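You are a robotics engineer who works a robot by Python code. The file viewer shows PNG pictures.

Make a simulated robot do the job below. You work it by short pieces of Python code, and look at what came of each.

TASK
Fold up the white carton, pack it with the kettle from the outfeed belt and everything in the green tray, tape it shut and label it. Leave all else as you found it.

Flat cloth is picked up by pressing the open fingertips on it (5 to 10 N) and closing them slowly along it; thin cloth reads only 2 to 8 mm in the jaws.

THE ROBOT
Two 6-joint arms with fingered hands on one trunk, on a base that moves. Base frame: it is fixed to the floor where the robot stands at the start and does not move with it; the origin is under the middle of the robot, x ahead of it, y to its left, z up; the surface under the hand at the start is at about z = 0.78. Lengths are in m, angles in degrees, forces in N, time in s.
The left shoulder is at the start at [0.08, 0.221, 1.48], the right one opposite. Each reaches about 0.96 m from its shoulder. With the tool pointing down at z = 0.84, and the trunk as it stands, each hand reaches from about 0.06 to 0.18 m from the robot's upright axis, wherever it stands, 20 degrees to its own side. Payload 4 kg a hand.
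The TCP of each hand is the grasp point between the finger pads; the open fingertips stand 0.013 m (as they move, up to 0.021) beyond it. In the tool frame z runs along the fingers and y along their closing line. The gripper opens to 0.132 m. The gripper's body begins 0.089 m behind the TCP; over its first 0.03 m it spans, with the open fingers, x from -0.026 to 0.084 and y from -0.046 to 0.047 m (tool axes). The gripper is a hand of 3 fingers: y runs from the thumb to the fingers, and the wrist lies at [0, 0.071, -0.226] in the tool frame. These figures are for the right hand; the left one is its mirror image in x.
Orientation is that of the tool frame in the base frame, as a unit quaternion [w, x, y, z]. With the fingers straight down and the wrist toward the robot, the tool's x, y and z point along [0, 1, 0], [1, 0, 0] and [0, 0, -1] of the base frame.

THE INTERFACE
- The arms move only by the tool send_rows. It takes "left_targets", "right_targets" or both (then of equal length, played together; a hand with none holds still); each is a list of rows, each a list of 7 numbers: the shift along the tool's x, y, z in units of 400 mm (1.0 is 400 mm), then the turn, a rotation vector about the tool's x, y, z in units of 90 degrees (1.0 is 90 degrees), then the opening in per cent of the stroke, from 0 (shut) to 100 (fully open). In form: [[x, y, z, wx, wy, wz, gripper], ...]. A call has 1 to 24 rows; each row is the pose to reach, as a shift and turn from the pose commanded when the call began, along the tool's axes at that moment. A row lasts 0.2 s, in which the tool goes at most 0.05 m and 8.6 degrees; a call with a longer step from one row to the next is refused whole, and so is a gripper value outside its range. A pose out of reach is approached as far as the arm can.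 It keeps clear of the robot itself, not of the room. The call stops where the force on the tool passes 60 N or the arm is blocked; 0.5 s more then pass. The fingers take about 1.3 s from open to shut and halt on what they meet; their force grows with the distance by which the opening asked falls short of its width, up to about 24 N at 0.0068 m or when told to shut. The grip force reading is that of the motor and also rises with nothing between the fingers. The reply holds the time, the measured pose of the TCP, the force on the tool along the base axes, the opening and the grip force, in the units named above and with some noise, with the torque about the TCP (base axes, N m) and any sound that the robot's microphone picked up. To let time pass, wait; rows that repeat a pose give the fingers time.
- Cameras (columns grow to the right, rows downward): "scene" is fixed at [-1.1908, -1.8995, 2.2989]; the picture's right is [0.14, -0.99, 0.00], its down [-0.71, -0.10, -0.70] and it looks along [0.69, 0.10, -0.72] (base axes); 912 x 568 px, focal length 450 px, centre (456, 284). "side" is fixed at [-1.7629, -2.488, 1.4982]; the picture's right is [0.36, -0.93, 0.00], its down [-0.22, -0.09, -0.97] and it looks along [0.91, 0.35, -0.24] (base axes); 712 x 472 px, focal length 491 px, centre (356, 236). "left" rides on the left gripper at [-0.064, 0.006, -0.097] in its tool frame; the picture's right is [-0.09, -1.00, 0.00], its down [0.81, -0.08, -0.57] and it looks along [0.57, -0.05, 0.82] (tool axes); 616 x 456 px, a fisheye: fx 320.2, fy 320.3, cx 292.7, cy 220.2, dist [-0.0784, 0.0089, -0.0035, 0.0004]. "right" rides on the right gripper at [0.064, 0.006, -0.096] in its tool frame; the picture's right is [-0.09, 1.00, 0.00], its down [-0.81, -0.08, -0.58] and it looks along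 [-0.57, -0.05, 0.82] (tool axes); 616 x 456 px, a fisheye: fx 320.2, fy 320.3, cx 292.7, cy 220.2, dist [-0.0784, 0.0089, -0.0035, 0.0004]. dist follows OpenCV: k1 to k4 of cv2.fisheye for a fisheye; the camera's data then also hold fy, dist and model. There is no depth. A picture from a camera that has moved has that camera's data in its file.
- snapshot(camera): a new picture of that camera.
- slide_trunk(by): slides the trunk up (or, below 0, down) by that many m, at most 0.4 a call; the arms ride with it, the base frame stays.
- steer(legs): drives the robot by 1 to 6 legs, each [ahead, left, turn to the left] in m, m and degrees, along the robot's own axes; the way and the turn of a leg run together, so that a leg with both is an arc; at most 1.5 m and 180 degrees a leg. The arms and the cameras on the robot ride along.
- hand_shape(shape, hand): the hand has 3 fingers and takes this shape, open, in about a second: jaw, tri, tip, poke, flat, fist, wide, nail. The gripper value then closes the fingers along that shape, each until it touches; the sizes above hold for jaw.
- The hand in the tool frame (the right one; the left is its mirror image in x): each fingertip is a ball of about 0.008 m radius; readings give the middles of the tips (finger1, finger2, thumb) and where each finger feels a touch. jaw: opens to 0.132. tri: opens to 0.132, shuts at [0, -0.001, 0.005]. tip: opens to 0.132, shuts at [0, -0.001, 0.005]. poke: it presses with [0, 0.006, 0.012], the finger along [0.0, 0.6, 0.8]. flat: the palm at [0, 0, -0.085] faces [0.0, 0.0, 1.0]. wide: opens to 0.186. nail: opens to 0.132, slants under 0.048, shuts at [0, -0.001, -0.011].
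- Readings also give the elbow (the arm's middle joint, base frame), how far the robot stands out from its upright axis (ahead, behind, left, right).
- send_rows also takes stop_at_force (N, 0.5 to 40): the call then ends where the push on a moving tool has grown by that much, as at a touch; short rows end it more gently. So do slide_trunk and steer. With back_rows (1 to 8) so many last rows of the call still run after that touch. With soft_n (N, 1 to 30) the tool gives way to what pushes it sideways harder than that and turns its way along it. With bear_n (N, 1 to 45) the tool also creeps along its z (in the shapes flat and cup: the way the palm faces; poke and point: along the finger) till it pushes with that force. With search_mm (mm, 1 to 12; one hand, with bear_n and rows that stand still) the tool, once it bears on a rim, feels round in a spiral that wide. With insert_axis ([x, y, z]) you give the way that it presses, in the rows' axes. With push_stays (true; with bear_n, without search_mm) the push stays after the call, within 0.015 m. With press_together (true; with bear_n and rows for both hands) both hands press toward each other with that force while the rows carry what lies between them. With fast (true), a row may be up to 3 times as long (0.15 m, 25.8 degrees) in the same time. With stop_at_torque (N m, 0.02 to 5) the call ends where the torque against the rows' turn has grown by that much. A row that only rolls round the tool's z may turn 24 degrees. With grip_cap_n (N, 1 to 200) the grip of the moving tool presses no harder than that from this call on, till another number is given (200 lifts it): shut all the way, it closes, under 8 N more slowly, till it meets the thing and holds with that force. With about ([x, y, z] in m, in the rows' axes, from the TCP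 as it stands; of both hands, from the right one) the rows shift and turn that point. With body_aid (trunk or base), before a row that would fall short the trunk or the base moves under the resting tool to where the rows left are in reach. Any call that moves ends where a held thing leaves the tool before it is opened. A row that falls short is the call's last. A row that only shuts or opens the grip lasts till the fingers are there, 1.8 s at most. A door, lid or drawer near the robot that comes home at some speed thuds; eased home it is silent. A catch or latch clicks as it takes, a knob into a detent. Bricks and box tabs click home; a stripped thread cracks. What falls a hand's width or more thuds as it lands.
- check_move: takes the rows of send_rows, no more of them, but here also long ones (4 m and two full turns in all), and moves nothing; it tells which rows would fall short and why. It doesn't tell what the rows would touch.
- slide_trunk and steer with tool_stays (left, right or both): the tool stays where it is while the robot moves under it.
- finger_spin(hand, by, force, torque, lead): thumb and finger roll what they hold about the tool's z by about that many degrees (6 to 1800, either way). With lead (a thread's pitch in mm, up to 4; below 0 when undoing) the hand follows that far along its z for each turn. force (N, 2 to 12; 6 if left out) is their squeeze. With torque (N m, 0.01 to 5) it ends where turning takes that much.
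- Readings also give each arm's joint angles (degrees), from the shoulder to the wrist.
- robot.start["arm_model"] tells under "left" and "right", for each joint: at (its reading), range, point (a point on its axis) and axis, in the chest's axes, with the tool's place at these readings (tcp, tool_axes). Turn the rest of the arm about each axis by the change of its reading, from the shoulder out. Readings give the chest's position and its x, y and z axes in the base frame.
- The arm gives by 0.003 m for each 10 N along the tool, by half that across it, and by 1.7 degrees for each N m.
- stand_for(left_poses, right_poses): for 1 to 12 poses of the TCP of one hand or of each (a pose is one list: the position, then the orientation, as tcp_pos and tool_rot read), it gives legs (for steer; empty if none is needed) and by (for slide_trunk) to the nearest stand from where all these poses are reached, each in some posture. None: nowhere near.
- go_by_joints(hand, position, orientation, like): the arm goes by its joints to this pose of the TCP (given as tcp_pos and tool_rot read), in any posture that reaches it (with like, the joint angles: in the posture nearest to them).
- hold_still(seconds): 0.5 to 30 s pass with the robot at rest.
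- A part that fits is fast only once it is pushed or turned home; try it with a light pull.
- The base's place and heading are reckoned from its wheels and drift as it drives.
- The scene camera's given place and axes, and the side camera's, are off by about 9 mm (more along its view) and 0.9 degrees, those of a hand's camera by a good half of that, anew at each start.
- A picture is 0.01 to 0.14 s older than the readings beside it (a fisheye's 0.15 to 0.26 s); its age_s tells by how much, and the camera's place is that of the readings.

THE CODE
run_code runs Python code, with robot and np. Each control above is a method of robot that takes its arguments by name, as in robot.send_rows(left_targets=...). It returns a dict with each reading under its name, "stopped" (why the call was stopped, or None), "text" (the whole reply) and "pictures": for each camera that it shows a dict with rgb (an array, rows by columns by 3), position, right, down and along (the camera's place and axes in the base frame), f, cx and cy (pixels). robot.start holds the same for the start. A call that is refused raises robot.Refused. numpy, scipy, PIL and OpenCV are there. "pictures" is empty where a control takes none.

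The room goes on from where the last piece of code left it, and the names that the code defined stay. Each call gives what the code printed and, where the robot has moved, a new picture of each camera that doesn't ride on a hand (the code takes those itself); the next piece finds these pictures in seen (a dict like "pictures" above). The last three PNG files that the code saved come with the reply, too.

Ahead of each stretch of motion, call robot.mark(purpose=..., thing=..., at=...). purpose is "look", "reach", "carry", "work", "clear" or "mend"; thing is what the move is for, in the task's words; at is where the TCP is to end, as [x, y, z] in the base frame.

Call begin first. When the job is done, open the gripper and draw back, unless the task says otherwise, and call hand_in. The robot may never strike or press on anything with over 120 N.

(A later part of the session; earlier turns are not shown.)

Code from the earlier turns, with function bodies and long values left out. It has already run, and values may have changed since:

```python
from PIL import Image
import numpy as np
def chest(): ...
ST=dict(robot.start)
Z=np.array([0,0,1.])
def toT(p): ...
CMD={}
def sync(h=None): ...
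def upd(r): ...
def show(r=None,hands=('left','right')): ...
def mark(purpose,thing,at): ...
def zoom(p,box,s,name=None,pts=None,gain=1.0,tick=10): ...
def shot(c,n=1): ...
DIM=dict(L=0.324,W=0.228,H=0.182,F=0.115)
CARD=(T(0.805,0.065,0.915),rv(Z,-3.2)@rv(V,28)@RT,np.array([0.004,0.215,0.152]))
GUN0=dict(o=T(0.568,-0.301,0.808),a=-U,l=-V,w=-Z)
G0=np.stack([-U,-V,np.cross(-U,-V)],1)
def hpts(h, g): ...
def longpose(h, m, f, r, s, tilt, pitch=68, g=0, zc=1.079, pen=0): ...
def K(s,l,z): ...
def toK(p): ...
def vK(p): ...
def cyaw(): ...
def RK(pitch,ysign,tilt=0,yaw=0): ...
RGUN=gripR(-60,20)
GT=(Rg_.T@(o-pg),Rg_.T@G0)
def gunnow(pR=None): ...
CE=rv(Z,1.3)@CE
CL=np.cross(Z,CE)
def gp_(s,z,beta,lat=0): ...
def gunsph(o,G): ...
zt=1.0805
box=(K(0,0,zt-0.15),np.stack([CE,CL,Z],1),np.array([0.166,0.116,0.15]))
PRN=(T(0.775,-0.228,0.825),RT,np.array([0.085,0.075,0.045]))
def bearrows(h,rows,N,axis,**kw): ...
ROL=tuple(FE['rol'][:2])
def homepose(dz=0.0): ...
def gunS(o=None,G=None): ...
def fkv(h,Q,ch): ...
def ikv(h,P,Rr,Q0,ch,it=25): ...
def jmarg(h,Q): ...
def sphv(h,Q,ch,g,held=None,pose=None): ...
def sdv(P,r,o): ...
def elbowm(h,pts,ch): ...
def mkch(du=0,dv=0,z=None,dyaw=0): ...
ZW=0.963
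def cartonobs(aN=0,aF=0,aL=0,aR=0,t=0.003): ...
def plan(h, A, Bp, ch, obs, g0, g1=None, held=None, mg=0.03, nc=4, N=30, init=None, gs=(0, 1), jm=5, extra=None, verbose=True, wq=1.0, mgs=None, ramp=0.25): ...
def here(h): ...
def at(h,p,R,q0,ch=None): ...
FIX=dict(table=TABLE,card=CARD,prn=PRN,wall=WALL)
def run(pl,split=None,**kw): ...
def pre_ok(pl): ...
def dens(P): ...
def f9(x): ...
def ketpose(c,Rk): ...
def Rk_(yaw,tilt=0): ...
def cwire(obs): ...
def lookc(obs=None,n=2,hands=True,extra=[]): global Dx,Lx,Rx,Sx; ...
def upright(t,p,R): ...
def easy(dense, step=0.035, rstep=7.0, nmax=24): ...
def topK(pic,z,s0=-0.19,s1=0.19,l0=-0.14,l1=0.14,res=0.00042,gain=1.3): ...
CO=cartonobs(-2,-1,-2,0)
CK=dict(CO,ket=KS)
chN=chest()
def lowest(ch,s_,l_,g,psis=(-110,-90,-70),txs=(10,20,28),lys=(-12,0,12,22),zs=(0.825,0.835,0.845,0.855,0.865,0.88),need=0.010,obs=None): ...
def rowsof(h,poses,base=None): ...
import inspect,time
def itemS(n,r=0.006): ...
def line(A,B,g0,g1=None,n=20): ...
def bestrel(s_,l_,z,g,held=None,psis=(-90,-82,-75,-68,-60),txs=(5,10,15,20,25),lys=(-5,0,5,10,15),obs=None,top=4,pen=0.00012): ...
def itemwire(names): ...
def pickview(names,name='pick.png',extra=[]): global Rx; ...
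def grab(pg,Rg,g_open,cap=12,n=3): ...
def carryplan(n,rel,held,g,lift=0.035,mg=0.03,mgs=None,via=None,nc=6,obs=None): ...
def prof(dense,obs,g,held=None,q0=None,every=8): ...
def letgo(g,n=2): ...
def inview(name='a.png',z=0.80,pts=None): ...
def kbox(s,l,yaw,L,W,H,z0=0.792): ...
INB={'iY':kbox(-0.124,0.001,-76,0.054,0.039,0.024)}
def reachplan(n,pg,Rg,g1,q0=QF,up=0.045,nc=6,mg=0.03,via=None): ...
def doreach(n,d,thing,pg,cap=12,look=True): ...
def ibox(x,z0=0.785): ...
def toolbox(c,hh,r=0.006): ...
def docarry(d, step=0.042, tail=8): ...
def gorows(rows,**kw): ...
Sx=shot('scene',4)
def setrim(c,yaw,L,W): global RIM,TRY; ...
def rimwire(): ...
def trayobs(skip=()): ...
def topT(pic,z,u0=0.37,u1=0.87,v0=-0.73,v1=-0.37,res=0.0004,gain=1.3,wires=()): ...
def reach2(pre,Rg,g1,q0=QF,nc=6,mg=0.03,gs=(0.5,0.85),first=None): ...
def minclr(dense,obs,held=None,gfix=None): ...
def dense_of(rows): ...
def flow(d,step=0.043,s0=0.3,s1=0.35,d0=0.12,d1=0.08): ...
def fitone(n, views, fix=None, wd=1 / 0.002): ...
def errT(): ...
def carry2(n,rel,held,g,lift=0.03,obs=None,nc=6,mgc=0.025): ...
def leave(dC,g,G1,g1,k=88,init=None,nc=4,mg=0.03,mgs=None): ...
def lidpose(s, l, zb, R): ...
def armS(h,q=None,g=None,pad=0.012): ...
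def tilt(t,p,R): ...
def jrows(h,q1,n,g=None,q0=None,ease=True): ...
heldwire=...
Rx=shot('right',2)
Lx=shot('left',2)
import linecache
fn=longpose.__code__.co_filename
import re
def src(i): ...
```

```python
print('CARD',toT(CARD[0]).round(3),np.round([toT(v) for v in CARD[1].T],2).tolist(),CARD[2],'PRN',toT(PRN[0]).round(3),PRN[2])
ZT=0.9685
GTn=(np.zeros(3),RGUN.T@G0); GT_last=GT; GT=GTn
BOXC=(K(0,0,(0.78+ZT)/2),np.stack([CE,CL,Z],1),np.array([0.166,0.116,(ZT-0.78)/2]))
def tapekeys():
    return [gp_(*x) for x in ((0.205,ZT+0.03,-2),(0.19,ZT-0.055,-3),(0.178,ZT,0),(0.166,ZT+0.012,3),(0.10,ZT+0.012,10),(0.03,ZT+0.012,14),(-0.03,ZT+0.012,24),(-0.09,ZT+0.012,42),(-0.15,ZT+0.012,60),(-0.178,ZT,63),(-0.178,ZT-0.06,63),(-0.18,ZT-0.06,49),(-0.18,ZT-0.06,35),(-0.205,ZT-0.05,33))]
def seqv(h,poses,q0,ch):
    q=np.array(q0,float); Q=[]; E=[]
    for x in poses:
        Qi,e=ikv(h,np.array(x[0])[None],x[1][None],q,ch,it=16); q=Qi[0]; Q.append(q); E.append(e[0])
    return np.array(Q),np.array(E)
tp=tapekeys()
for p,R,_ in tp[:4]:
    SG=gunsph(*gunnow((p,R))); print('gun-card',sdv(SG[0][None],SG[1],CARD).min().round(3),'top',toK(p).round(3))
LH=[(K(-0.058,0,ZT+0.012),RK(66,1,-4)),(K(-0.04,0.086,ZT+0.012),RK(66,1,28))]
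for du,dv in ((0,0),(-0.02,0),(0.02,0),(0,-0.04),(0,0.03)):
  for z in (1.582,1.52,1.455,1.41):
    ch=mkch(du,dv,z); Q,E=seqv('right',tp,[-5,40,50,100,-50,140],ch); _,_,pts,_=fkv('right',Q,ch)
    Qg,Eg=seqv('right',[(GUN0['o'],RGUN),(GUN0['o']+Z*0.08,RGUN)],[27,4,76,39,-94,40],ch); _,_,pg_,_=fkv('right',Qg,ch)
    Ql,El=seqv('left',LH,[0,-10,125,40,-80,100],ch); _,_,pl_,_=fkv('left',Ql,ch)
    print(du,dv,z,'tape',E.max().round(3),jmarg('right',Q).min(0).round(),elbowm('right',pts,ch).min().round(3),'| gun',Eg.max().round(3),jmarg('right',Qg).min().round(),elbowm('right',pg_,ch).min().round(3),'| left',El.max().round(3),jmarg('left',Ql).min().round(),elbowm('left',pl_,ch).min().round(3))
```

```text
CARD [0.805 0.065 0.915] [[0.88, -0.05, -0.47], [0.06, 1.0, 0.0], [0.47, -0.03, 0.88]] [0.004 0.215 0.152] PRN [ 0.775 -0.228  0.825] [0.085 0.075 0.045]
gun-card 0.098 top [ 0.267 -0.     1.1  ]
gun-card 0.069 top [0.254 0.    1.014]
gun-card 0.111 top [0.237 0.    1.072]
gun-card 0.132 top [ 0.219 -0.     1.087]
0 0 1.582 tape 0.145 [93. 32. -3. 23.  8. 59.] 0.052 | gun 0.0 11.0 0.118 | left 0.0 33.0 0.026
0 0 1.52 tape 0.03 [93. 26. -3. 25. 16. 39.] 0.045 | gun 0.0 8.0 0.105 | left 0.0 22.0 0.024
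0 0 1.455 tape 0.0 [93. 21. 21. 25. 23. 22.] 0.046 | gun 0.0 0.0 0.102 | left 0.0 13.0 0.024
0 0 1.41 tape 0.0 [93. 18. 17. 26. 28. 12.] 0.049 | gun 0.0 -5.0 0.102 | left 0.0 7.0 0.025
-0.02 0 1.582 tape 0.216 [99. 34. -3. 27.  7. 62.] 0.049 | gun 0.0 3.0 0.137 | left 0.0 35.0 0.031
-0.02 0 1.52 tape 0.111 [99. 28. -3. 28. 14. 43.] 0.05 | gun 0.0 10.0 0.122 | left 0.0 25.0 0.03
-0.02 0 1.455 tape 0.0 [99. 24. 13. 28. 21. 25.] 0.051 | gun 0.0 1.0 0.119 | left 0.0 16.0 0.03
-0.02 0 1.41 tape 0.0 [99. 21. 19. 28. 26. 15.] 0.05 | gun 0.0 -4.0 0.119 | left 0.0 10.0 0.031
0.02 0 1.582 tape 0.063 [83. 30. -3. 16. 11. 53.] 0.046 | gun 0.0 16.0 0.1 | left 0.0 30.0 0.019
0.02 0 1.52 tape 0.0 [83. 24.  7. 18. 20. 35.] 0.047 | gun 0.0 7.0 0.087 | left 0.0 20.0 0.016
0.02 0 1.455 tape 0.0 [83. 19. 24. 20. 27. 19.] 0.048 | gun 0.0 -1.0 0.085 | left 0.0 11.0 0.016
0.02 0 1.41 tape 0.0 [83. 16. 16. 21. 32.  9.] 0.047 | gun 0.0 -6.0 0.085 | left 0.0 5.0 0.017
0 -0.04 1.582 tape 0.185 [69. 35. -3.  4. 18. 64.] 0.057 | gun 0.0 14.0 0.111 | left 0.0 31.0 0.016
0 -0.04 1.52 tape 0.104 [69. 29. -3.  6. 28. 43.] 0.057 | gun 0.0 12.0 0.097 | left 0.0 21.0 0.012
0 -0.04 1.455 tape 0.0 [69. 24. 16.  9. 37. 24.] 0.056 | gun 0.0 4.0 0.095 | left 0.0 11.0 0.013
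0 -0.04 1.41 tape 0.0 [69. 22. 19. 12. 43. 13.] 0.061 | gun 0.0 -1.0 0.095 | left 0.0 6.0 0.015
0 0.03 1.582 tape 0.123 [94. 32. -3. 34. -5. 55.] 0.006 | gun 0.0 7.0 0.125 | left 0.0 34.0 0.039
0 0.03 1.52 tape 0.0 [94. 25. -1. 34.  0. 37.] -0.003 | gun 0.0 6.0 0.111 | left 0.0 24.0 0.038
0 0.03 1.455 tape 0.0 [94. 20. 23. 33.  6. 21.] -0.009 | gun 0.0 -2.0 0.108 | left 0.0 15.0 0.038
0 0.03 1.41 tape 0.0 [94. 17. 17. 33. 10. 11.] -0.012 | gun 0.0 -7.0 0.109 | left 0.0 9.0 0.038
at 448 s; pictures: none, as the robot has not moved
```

```python
ch=mkch(0.008,-0.02,1.485); Q,E=seqv('right',tp,[-5,40,50,100,-50,140],ch); _,_,pts,_=fkv('right',Q,ch)
S_,r_,_=sphv('right',Q,ch,83,None,(np.array([x[0] for x in tp]),np.array([x[1] for x in tp])))
for i,q in enumerate(Q): print(q.round(),E[i].round(3),elbowm('right',pts,ch)[i].round(3),'box',sdv(S_,r_,BOXC)[i].min().round(3),'card',sdv(S_,r_,CARD)[i].min().round(3),'prn',sdv(S_,r_,PRN)[i].min().round(3),np.round(toK(tp[i][0]),3))
Qg,Eg=seqv('right',[(GUN0['o'],RGUN),(GUN0['o']+Z*0.04,RGUN),(GUN0['o']+Z*0.08,RGUN)],[27,4,76,39,-94,40],ch); print(Qg.round())
S_,r_,_=sphv('right',Qg,ch,100); print('gun pick: box',sdv(S_,r_,BOXC).min(1).round(3),'prn',sdv(S_,r_,PRN).min(1).round(3))
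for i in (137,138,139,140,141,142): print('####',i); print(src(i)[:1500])
```

```text
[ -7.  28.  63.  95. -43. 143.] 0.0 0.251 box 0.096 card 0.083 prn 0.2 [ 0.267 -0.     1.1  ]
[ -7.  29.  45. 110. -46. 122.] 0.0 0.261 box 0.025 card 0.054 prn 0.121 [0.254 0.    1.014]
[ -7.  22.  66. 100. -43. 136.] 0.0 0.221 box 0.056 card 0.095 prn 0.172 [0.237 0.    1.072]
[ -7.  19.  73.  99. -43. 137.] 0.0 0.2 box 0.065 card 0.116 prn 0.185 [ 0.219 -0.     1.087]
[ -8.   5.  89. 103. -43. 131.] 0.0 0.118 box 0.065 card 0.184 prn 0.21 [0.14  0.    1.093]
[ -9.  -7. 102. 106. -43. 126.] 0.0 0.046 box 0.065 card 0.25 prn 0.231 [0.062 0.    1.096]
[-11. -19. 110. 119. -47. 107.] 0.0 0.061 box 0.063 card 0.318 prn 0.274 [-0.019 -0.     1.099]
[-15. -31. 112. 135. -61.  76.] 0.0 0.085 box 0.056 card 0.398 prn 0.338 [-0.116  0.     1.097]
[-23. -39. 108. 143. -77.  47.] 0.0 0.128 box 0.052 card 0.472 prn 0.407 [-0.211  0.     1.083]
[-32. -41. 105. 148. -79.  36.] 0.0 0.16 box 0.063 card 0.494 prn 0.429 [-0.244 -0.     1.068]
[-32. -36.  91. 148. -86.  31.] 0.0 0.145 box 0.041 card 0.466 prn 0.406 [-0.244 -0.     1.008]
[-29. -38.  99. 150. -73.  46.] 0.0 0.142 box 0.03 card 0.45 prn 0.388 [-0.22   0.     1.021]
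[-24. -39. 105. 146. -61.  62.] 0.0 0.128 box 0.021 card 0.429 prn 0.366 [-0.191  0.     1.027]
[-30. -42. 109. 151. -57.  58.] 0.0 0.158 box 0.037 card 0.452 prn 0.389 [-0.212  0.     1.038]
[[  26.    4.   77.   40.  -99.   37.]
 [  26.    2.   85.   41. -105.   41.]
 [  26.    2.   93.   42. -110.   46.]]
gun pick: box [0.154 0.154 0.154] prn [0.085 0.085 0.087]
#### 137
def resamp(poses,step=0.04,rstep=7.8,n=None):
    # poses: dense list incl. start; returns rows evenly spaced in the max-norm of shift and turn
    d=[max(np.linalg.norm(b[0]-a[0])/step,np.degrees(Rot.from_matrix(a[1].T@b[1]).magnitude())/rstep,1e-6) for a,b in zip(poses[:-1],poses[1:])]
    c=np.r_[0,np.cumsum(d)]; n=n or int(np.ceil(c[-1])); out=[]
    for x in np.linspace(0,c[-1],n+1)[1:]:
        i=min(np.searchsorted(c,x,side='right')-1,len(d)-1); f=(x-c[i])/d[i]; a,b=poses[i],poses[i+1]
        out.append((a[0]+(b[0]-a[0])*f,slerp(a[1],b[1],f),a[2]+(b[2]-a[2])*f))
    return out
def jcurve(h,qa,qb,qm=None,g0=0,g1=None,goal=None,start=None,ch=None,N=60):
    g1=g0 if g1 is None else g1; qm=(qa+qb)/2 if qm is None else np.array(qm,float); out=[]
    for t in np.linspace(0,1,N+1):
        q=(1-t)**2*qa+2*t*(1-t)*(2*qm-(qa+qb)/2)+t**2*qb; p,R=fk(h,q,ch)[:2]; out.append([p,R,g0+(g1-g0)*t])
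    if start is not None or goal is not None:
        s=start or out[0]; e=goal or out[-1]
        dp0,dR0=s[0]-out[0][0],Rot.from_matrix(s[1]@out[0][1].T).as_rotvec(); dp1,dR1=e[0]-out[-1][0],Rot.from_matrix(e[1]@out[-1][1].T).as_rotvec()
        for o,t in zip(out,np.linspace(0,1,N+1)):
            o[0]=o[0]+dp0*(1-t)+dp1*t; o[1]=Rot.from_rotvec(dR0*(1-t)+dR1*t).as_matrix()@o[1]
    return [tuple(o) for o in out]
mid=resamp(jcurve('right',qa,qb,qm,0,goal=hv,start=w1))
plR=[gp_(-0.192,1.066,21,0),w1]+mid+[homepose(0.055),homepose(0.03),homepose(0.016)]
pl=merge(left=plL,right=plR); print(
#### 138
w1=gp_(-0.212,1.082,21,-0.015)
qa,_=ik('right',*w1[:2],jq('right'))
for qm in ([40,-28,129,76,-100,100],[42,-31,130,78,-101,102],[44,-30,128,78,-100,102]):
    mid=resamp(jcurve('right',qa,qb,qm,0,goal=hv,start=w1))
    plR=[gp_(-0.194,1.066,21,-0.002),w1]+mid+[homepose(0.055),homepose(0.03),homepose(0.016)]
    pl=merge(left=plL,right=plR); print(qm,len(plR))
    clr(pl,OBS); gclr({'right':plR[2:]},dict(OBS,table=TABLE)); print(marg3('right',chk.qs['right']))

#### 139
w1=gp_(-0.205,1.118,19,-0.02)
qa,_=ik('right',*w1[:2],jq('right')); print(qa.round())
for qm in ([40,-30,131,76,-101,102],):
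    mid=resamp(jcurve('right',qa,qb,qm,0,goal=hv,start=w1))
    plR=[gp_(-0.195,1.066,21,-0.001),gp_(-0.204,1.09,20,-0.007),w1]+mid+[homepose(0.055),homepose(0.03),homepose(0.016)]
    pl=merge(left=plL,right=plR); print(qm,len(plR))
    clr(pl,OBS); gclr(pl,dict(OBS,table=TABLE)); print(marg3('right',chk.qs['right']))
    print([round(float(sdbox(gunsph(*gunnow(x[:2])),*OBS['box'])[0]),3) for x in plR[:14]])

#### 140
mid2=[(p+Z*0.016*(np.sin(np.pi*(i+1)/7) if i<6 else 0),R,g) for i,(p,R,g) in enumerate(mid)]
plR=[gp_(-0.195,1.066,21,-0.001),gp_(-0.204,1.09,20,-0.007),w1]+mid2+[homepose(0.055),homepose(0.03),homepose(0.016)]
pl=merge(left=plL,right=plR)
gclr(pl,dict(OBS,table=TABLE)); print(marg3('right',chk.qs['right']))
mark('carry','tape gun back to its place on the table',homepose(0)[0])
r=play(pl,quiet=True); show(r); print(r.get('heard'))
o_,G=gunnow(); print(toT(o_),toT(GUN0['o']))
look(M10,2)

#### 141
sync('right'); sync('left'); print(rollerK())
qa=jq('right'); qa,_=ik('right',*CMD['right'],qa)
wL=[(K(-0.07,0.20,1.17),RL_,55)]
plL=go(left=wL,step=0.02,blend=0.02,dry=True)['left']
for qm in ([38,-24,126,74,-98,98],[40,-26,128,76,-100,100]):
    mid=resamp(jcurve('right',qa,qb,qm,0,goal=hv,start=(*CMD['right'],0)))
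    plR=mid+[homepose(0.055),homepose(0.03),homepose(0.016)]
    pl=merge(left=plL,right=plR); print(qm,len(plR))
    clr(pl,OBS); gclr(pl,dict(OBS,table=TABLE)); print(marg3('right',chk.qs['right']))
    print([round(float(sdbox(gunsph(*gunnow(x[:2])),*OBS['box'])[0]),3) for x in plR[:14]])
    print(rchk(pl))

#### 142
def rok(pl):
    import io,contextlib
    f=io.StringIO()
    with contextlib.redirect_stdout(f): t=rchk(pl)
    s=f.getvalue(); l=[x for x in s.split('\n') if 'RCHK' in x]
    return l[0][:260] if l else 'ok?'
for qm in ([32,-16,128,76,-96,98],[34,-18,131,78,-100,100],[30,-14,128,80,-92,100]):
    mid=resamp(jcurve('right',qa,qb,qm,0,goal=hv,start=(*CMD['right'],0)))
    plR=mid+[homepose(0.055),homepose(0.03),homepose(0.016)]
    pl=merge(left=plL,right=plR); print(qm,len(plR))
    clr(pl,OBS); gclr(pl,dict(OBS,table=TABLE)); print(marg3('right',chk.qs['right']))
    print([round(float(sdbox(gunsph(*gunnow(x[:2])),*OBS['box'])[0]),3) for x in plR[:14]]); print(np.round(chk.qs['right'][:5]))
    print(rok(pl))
at 448 s; pictures: none, as the robot has not moved
```

```python
chT=mkch(0.004,-0.012,1.475)
FL={'N':(CE,0.1645,0.0),'F':(-CE,0.1645,0.0),'L':(-CL,0.1145,0.0035),'R':(CL,0.1145,0.0035)}
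def flappose(h,k,f,r,t,R,g=0,gap=0.0):
    # t: place along the hinge (l for short flaps, s for long ones)
    n0,dd,dz=FL[k]; Hh=K(0,0,ZW+dz)-n0*dd+(CL if k in 'NF' else CE)*t
    fr=np.radians(f); d=Z*np.cos(fr)+n0*np.sin(fr); m=-n0*np.cos(fr)+Z*np.sin(fr)
    H=hpts(h,g); W_=H[:,:3]@R.T; v=W_@m-H[:,3]; ref=R@np.array([0,0,0.006])
    return (Hh+d*(r-ref@d)+m*(0.0015+gap-v.min()),R,g)
def evalseq(h,poses,q0,ch,obsf,show_=True):
    Q,E=seqv(h,poses,q0,ch); P=np.array([x[0] for x in poses]); Rr=np.array([x[1] for x in poses]); G=np.array([x[2] for x in poses])
    S_,r_,(_,_,pts)=sphv(h,Q,ch,G,None,(P,Rr)); eb=elbowm(h,pts,ch)
    for i in range(len(poses)):
        o=obsf(i); c={k:(round(float(sdv(S_[i:i+1],r_,v).min()),3),int(sdv(S_[i:i+1],r_,v).argmin())) for k,v in o.items()}
        if show_: print('  ',np.round(toK(P[i]),3),Q[i].round(),'e%.3f jm%d el%.3f'%(E[i],jmarg(h,Q[i:i+1]).min(),eb[i]),{k:v for k,v in c.items() if v[0]<0.02})
    return Q,S_,r_
INB['iL']=kbox(-0.073,0.078,0,0.112,0.05,0.109,z0=0.788)
fs=(0,20,45,70,90,105,114)
for pit,tl in (((80,78),6),((88,80),10)):
    print('left',pit,tl)
    PL_=[flappose('left','N',f,0.076,0.012,RK(np.interp(f,(0,114),pit),1,tl)) for f in fs]
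    QLs,SL_,rL_=evalseq('left',PL_,[0,-20,130,40,-90,100],chT,lambda i:dict(cartonobs(aN=fs[i],aF=min(fs[i],105)),ket=CK['ket'],**INB))
for pit,tl in (((86,80),6),((78,76),6)):
    print('right',pit,tl)
    PR_=[flappose('right','F',min(f,105),0.076,-0.012,RK(np.interp(f,(0,114),pit),-1,tl)) for f in fs]
    QRs,SR_,rR_=evalseq('right',PR_,[-10,20,90,-30,-90,-90],chT,lambda i:dict(cartonobs(aN=fs[i],aF=min(fs[i],105)),ket=CK['ket'],card=CARD,L=(SL_[i],rL_)))
```

```text
left (80, 78) 6
   [-0.187  0.012  1.045] [-34. -30. 148.  30. -81. 129.] e0.000 jm-5 el0.131 {'fN': (-0.002, 14)}
   [-0.157  0.012  1.047] [-29. -26. 146.  33. -85. 126.] e0.000 jm-2 el0.106 {'fN': (-0.003, 14)}
   [-0.123  0.012  1.034] [-24. -21. 141.  35. -86. 122.] e0.000 jm2 el0.086 {'fN': (-0.001, 14)}
   [-0.098  0.012  1.005] [-21. -20. 134.  37. -84. 117.] e0.000 jm8 el0.078 {'fN': (-0.002, 14)}
   [-0.09   0.012  0.981] [-21. -20. 130.  37. -80. 114.] e0.000 jm12 el0.077 {'fN': (-0.002, 7)}
   [-0.088  0.012  0.964] [-21. -20. 128.  37. -78. 112.] e0.000 jm15 el0.078 {'fN': (-0.001, 7)}
   [-0.09   0.012  0.953] [-21. -21. 126.  38. -76. 111.] e0.000 jm16 el0.080 {'fN': (-0.001, 7)}
left (88, 80) 10
   [-0.186  0.012  1.045] [-24. -27. 145.  42. -89. 127.] e0.000 jm-2 el0.099 {'fN': (-0.004, 18)}
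   [-0.157  0.012  1.047] [-21. -23. 143.  43. -91. 126.] e0.000 jm0 el0.084 {'fN': (-0.003, 14)}
   [-0.124  0.012  1.035] [-18. -19. 139.  44. -91. 122.] e0.000 jm4 el0.072 {'fN': (-0.002, 14)}
   [-0.098  0.012  1.007] [-17. -18. 133.  44. -87. 117.] e0.000 jm10 el0.068 {'fN': (-0.001, 14)}
   [-0.089  0.012  0.98 ] [-16. -19. 129.  44. -83. 112.] e0.000 jm14 el0.069 {'fN': (-0.002, 7)}
   [-0.088  0.012  0.964] [-17. -20. 126.  44. -79. 110.] e0.000 jm16 el0.071 {'fN': (-0.001, 7)}
   [-0.089  0.012  0.953] [-17. -21. 125.  44. -77. 108.] e0.000 jm17 el0.073 {'fN': (-0.001, 7), 'fL': (0.014, 27)}
right (86, 80) 6
   [ 0.186 -0.012  1.045] [ -17.   32.   78.   43.  -92. -249.] e0.000 jm-77 el0.269 {'fF': (-0.008, 18)}
   [ 0.157 -0.012  1.047] [ -17.   28.   86.   43.  -93. -247.] e0.000 jm-74 el0.243 {'fF': (-0.002, 14)}
   [ 0.123 -0.012  1.036] [ -19.   21.   94.   42.  -93. -246.] e0.000 jm-73 el0.209 {'fF': (-0.002, 14)}
   [ 0.097 -0.012  1.009] [ -20.   16.   97.   41.  -90. -247.] e0.000 jm-75 el0.176 {'fF': (-0.001, 14), 'fR': (0.019, 30)}
   [ 0.088 -0.012  0.98 ] [ -20.   13.   97.   41.  -86. -250.] e0.000 jm-78 el0.157 {'fF': (-0.002, 14), 'fR': (0.014, 31)}
   [ 0.087 -0.012  0.959] [ -20.   11.   94.   41.  -83. -253.] e0.000 jm-80 el0.151 {'fF': (-0.002, 7), 'fR': (0.01, 32), 'ket': (0.014, 14)}
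   [ 0.087 -0.012  0.959] [ -20.   11.   95.   41.  -82. -253.] e0.000 jm-81 el0.149 {'fF': (-0.002, 7), 'fR': (0.01, 32), 'ket': (0.014, 14)}
right (78, 76) 6
   [ 0.185 -0.012  1.045] [ -17.   27.   85.   41.  -88. -252.] e0.000 jm-79 el0.242 {'fF': (-0.014, 18)}
   [ 0.157 -0.012  1.047] [ -18.   23.   92.   41.  -89. -250.] e0.000 jm-77 el0.219 {'fF': (-0.002, 14)}
   [ 0.123 -0.012  1.036] [ -19.   18.   99.   40.  -89. -249.] e0.000 jm-76 el0.187 {'fF': (-0.002, 14)}
   [ 0.097 -0.012  1.01 ] [ -20.   13.  101.   39.  -86. -250.] e0.000 jm-77 el0.157 {'fF': (-0.001, 14), 'fR': (0.018, 31)}
   [ 0.087 -0.012  0.981] [ -21.   10.  100.   39.  -82. -252.] e0.000 jm-80 el0.140 {'fF': (-0.001, 14), 'fR': (0.014, 32)}
   [ 0.087 -0.012  0.958] [ -21.    9.   97.   40.  -79. -255.] e0.000 jm-82 el0.136 {'fF': (-0.002, 7), 'fR': (0.009, 32), 'ket': (0.012, 14)}
   [ 0.087 -0.012  0.958] [ -21.    9.   97.   40.  -79. -255.] e0.000 jm-83 el0.135 {'fF': (-0.002, 7), 'fR': (0.009, 32), 'ket': (0.012, 14)}
at 448 s; pictures: none, as the robot has not moved
```

```python
chH=mkch(0.004,-0.012,1.582); D_=(chH[0]-chest()[0])*[1,1,0]; print('drive',vK(D_).round(3))
for pit,tl in (((78,76),6),):
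    PL_=[flappose('left','N',f,0.076,0.012,RK(np.interp(f,(0,114),pit),1,tl)) for f in fs]
    QLs,SL_,rL_=evalseq('left',PL_,[0,-20,130,40,-90,100],chH,lambda i:dict(cartonobs(aN=fs[i],aF=min(fs[i],105)),ket=CK['ket'],**INB))
for pit,tl in (((90,82),2),):
    PR_=[flappose('right','F',min(f,105),0.076,-0.006,RK(np.interp(f,(0,114),pit),-1,tl)) for f in fs]
    QRs,SR_,rR_=evalseq('right',PR_,[-17,30,70,-140,80,-70],chH,lambda i:dict(cartonobs(aN=fs[i],aF=min(fs[i],105)),ket=CK['ket'],card=CARD,L=(SL_[i],rL_)))
A=here('right'); A1=at('right',A[0]+Z*0.06+CE*0.002-CL*0.003,A[1],A[2])
print(minclr(line(A,A1,97,97,12),dict(CK,**INB)))
LA=armS('left'); O=dict(FIX,**CK,LA=LA,iL=INB['iL'],gun=gunS())
pE=K(0.10,-0.02,1.17)-D_; RE=RK(84,-1,2); OPT={}
for nm,q0,init in (('flip',[-10,10,100,-140,90,-70],[[-66,14,98,-25,-85,-100],[-52,8,112,-55,-65,-85],[-35,0,108,-90,0,-65],[-20,3,104,-125,60,-62]]),('spin',[-10,10,100,40,-90,110],[[-66,14,98,-25,-85,-95],[-52,12,112,-20,-100,-60],[-35,12,112,0,-105,0],[-20,10,108,25,-100,60]])):
    B=at('right',pE,RE,q0); print(nm,B[2].round())
    d=plan('right',A1,B,chest(),O,97,0,mg=0.03,nc=7,N=50,init=init,mgs=dict({k:0.025 for k in CK},card=0.07,prn=0.05,fF=0.035,fR=0.035,LA=0.025),ramp=0.12,gs=(0.05,0.4))
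    OPT[nm]=(d,plan.Q.copy())
    for i in range(0,121,12): print('  ',np.round(toK(d[i][0]),3),'tilt',round(np.degrees(np.arccos(-d[i][1][2,2]))),plan.Q[i].round())
```

```text
drive [-0.121  0.196 -0.   ]
   [-0.187  0.012  1.045] [-35. -35. 132.  32. -61. 118.] e0.000 jm10 el0.153 {'fN': (-0.002, 14)}
   [-0.157  0.012  1.047] [-30. -31. 130.  34. -65. 114.] e0.000 jm12 el0.126 {'fN': (-0.002, 14)}
   [-0.123  0.012  1.034] [-25. -27. 125.  37. -68. 110.] e0.000 jm17 el0.102 {'fN': (-0.001, 14)}
   [-0.098  0.012  1.005] [-22. -24. 118.  39. -66. 104.] e0.000 jm24 el0.088 {'fN': (-0.002, 14)}
   [-0.09   0.012  0.981] [-22. -22. 114.  40. -63. 101.] e0.000 jm29 el0.084 {'fN': (-0.001, 7)}
   [-0.089  0.012  0.964] [-22. -22. 111.  41. -61.  99.] e0.000 jm32 el0.083 {'fN': (-0.001, 7)}
   [-0.09   0.012  0.953] [-22. -22. 109.  42. -60.  98.] e0.000 jm34 el0.083 {'fN': (-0.002, 7)}
   [ 0.186 -0.006  1.045] [ -18.   35.   57. -139.   81.  -78.] e0.000 jm23 el0.278 {'fF': (-0.005, 18)}
   [ 0.157 -0.006  1.047] [ -19.   28.   68. -140.   83.  -75.] e0.000 jm23 el0.245 {'fF': (-0.002, 14)}
   [ 0.123 -0.006  1.035] [ -20.   21.   77. -141.   83.  -74.] e0.000 jm23 el0.206 {'fF': (-0.002, 14)}
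   [ 0.097 -0.006  1.008] [ -22.   16.   80. -141.   79.  -75.] e0.000 jm22 el0.176 {'fF': (-0.001, 14)}
   [ 0.088 -0.006  0.979] [ -22.   14.   78. -141.   74.  -78.] e0.000 jm22 el0.163 {'fF': (-0.002, 14)}
   [ 0.088 -0.006  0.959] [ -22.   14.   75. -141.   71.  -81.] e0.000 jm23 el0.161 {'fF': (-0.002, 7), 'ket': (0.015, 14)}
   [ 0.088 -0.006  0.959] [ -22.   13.   75. -141.   70.  -81.] e0.000 jm23 el0.159 {'fF': (-0.002, 7), 'ket': (0.014, 14)}
{'cN': (0.006, 0), 'cL': (0.012, 0), 'fN': (0.011, 0), 'fR': (0.015, 0), 'ket': (0.006, 1), 'iL': (-0.001, 0)}
flip [ -20.   20.  101. -141.   99.  -61.]
 plan right rows 22 len 0.53 jm [35. 60. 36. 23. 16. 70.] elb 0.046 {'cL': 0.049, 'fF': 0.035, 'fL': 0.038, 'fR': 0.035, 'LA': 0.038} cost 0.1
   [-0.072  0.075  0.931] tilt 23 [-72.  15.  69. -22. -61. -96.]
   [-0.011  0.053  0.995] tilt 19 [ -68.   12.   83.  -28.  -66. -102.]
   [0.029 0.032 1.047] tilt 22 [-66.  10.  92. -34. -72. -98.]
   [0.074 0.01  1.087] tilt 32 [-64.   6.  99. -43. -66. -93.]
   [ 0.119 -0.015  1.115] tilt 45 [-60.  -0. 102. -57. -50. -86.]
   [ 0.153 -0.04   1.134] tilt 56 [-52.  -5. 102. -72. -26. -78.]
   [ 0.181 -0.068  1.144] tilt 59 [-39.  -6. 102. -90.   0. -70.]
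   [ 0.2   -0.099  1.144] tilt 52 [ -28.   -2.  102. -106.   28.  -65.]
   [ 0.214 -0.134  1.147] tilt 38 [ -21.    5.  103. -120.   55.  -62.]
   [ 0.22  -0.174  1.156] tilt 22 [ -19.   13.  103. -132.   78.  -61.]
   [ 0.221 -0.216  1.17 ] tilt 6 [ -20.   20.  101. -141.   99.  -61.]
spin [-20.  20. 101.  39. -99. 119.]
 plan right rows 34 len 0.51 jm [ 35.  73.  33. 125.   6.  53.] elb 0.085 {'cL': 0.039, 'fL': 0.025, 'fR': 0.035, 'ket': 0.039, 'LA': 0.041} cost 0.16
   [-0.072  0.075  0.931] tilt 23 [-72.  15.  69. -22. -61. -96.]
   [-0.03   0.061  0.984] tilt 26 [-68.  11.  82. -23. -64. -96.]
   [0.01  0.045 1.034] tilt 33 [-62.  10.  91. -20. -78. -80.]
   [0.046 0.018 1.076] tilt 40 [-57.   9.  98. -17. -89. -64.]
   [ 0.08  -0.015  1.11 ] tilt 45 [-52.   8. 105. -12. -99. -45.]
   [ 0.111 -0.051  1.133] tilt 49 [ -47.    7.  109.   -4. -106.  -22.]
   [ 0.139 -0.086  1.142] tilt 49 [ -43.    7.  110.    5. -109.    5.]
   [ 0.166 -0.119  1.144] tilt 45 [ -38.    9.  110.   16. -108.   34.]
   [ 0.187 -0.152  1.15 ] tilt 36 [ -33.   12.  108.   26. -106.   63.]
   [ 0.205 -0.184  1.159] tilt 22 [ -27.   16.  105.   33. -103.   91.]
   [ 0.221 -0.216  1.17 ] tilt 6 [-20.  20. 101.  39. -99. 119.]
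at 448 s; pictures: none, as the robot has not moved
```

```python
A1=at('right',A[0]+Z*0.058-CL*0.002,A[1],A[2])
B=at('right',pE,RE,[-20,20,101,-141,99,-61]); Qf=OPT['flip'][1]
d=plan('right',A1,B,chest(),O,97,0,mg=0.03,nc=7,N=50,init=[Qf[i] for i in (15,30,45,60,75,90,105)],mgs=dict({k:0.028 for k in CK},card=0.07,prn=0.05,fF=0.04,fR=0.04,LA=0.025),ramp=0.12,gs=(0.05,0.5))
rows=flow(line(A,A1,97,97,10)[:-1]+d,step=0.04,s0=0.22,d0=0.10); print(len(rows),minclr(dense_of(rows),dict(CK,**INB,LA=LA)))
print([np.round(toK(p),3).tolist() for p,_,_ in rows[:8]])
if pre_ok({'right':rows}):
    mark('clear','kettle lid box in the carton',pE)
    r=run({'right':rows},split=[6] if len(rows)>24 else None)
    time.sleep(0.3); lookc(CO)
```

```text
plan right rows 19 len 0.53 jm [35. 56. 33. 23. 16. 69.] elb 0.046 {'cL': 0.044, 'fL': 0.035, 'fR': 0.04, 'LA': 0.025} cost 0.09
23 {'cN': (0.006, 7), 'cL': (0.012, 0), 'fN': (0.011, 0), 'fR': (0.016, 0), 'ket': (0.006, 1), 'iL': (-0.0, 0), 'LA': (0.019, 18)}
[[-0.074, 0.077, 0.882], [-0.074, 0.077, 0.897], [-0.074, 0.076, 0.92], [-0.058, 0.07, 0.945], [-0.034, 0.063, 0.97], [-0.012, 0.059, 0.994], [0.007, 0.056, 1.016], [0.022, 0.052, 1.035]]
t 453.6 stopped: None
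  right T [ 0.7342 -0.1223  1.1709] F(T) [ 0.6 -0.   0.1] tq [0.01 0.03 0.02] w 0.0 gf 16.1 q [ -20.   20.  102. -141.   99.  -61.] err [ 1.5 -0.2  0.9] 0.2
   | right joints allow a turn about the tool's z of: [40.0, -20.0]
at 454 s; pictures: scene, side, a.png, hands.png
```

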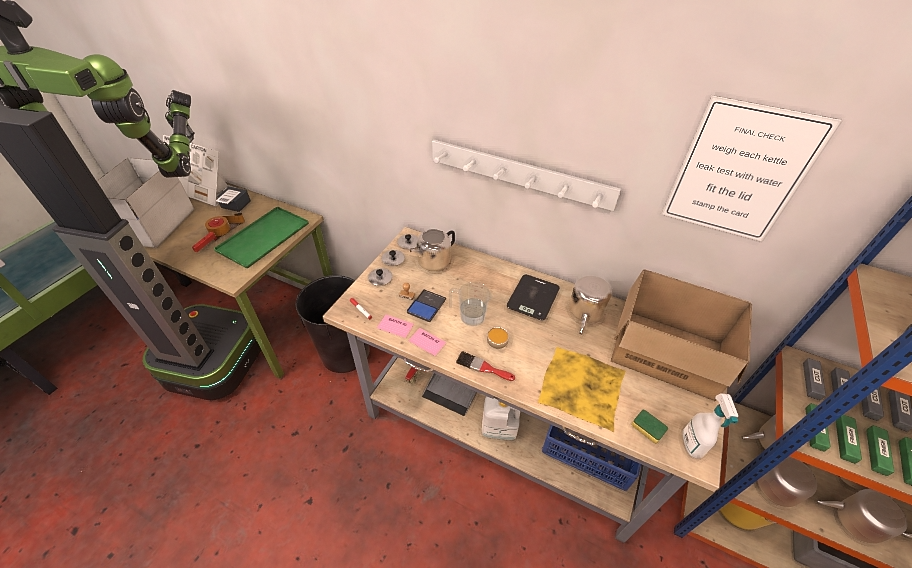

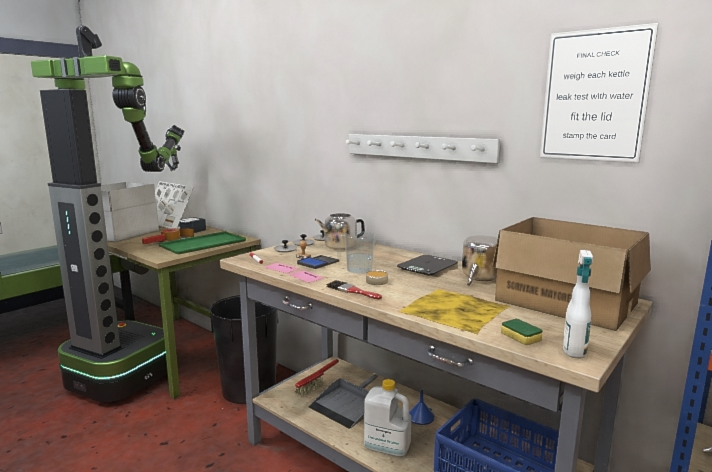

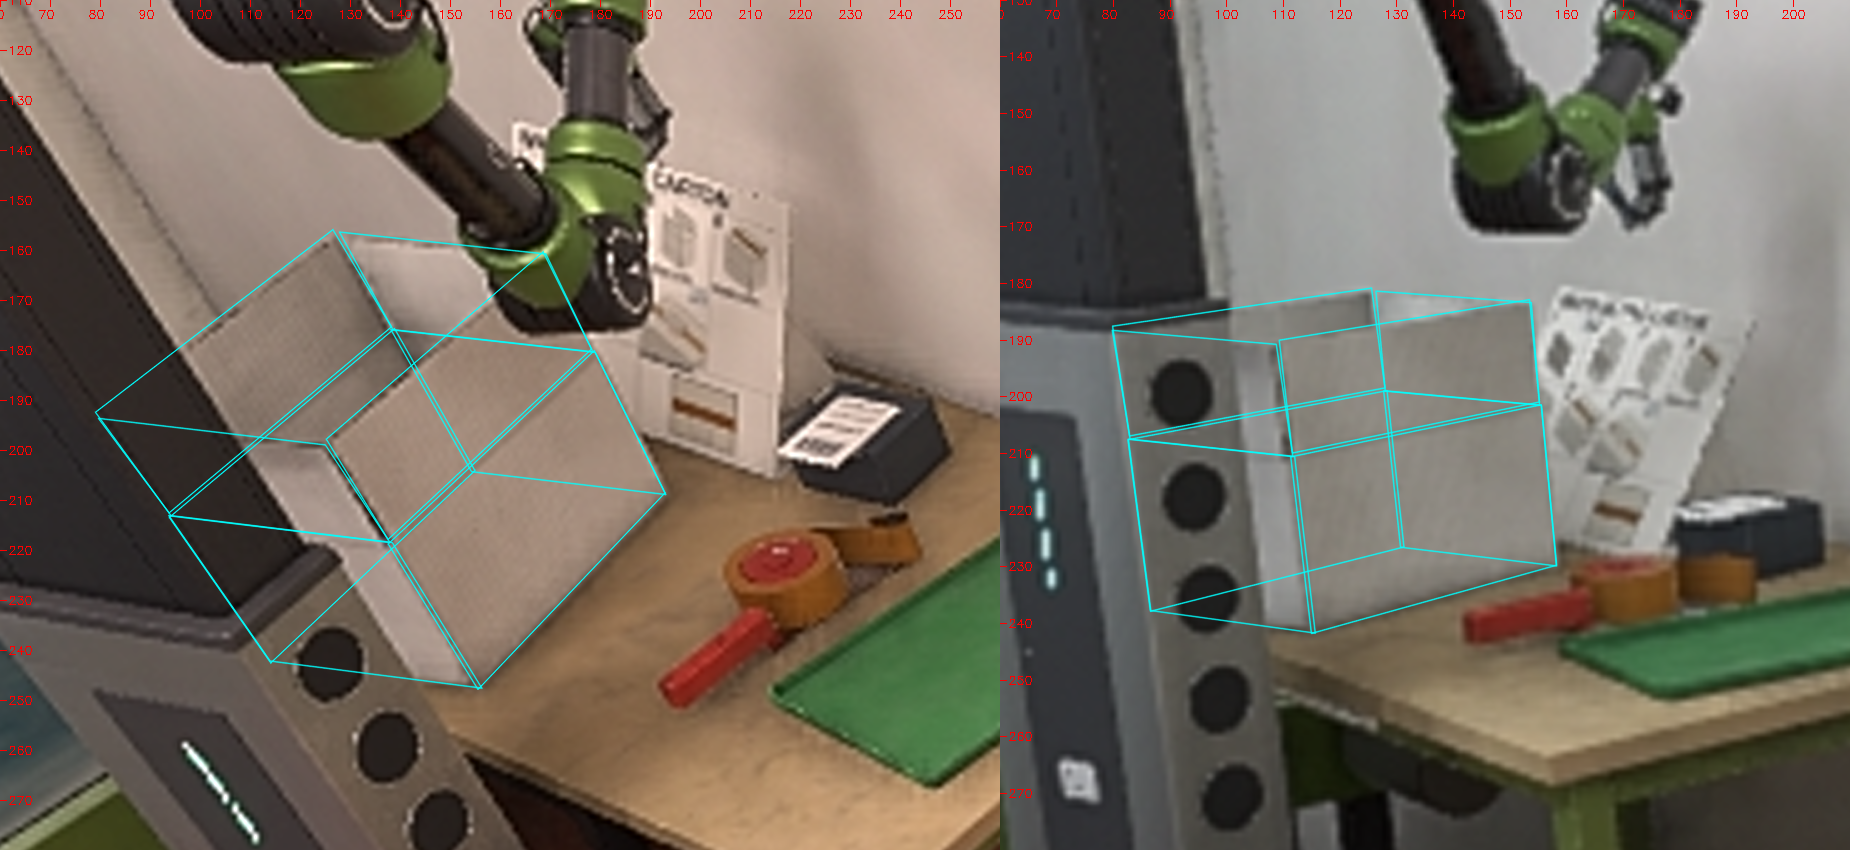

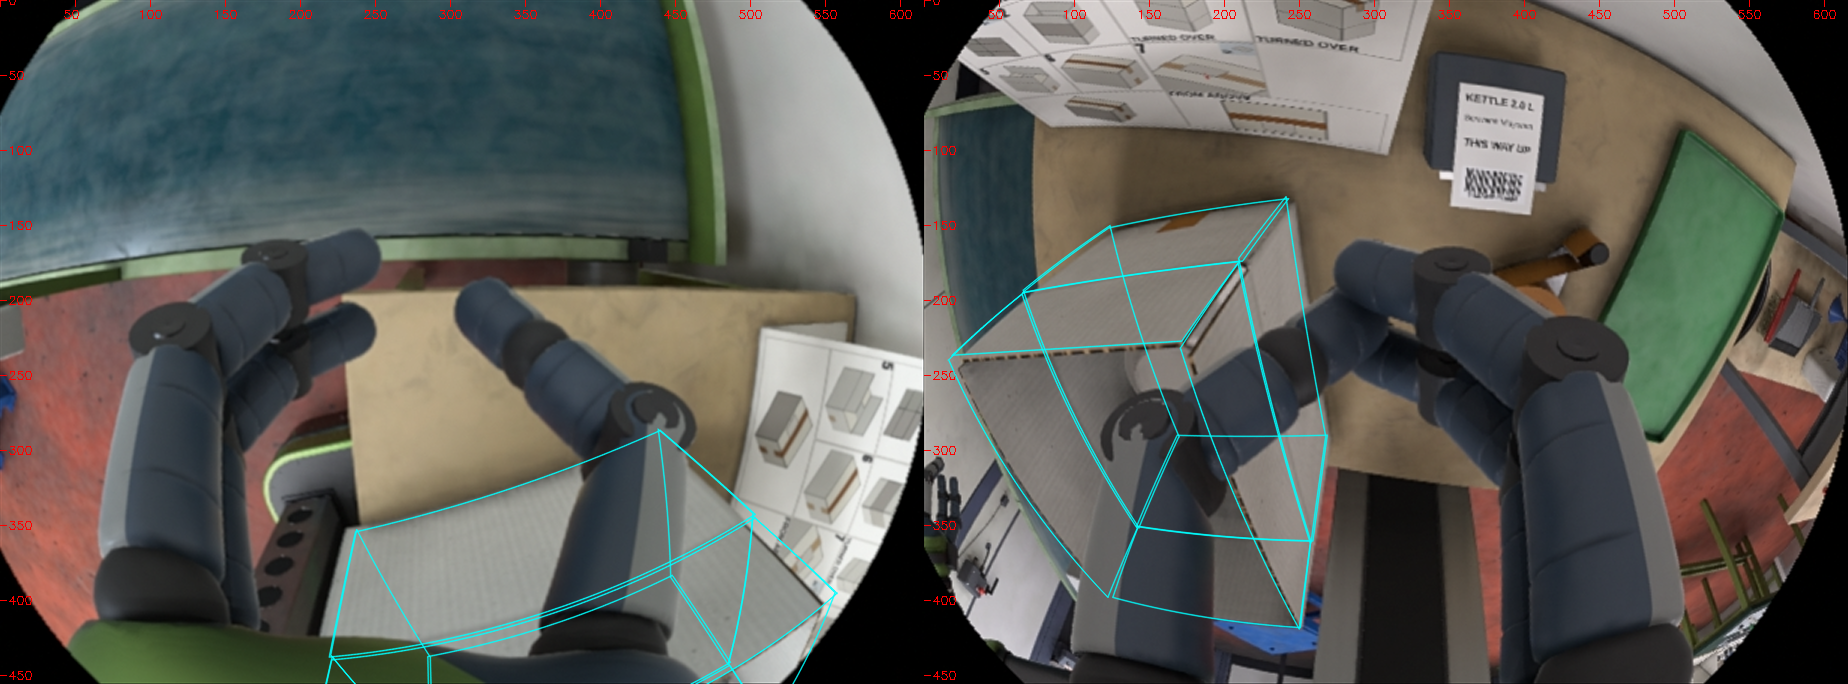

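```python
RlabA=shot('right',6); SxA=Sx
c0=chest(); D_=(chH[0]-c0[0])*[1,1,0]
for h in ('left','right'):
    S_,r_=armS(h,pad=0); print(h,min(min(float(sdv((S_+D_*f)[None],r_,o).min()) for o in list(CO.values())+[CARD]) for f in np.linspace(0,1,11)))
hd_=np.radians(ST['robot x, y, heading'][2]); leg=[float(D_[0]*np.cos(hd_)+D_[1]*np.sin(hd_)),float(-D_[0]*np.sin(hd_)+D_[1]*np.cos(hd_)),0]; print(leg)
mark('reach','top flaps of the white carton',CMD['right'][0]+D_)
r=robot.steer(legs=[leg]); upd(r); sync('left'); sync('right'); show(r); print(r['robot x, y, heading'],r['chest position'],chH[0],r.get('heard'))
time.sleep(0.3); lookc(CO)
```

```text
left 0.07086691725974412
right 0.07781446746667553
[-0.13369612675401976, 0.19106677766534721, 0]
t 456.2 stopped: None
  left T [0.2117 0.5323 1.0706] F(T) [0.5 0.1 0. ] tq [-0.    0.04  0.01] w 0.0198 gf 0.1 q [ 70. -10. 118.  40. -85.  85.] err [0. 0. 0.] 0.0
  right T [0.5723 0.0383 1.1702] F(T) [-0.3  0.4  0.3] tq [ 0.01 -0.02 -0.01] w 0.0 gf 16.5 q [ -20.   20.  102. -141.   99.  -61.] err [0. 0. 0.] 0.0
[0.0158, -0.0937, -4.4] [0.0183, -0.0916, 1.5798] [ 0.0166 -0.0871  1.582 ] None
at 456 s; pictures: scene, side, a.png, hands.png
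```

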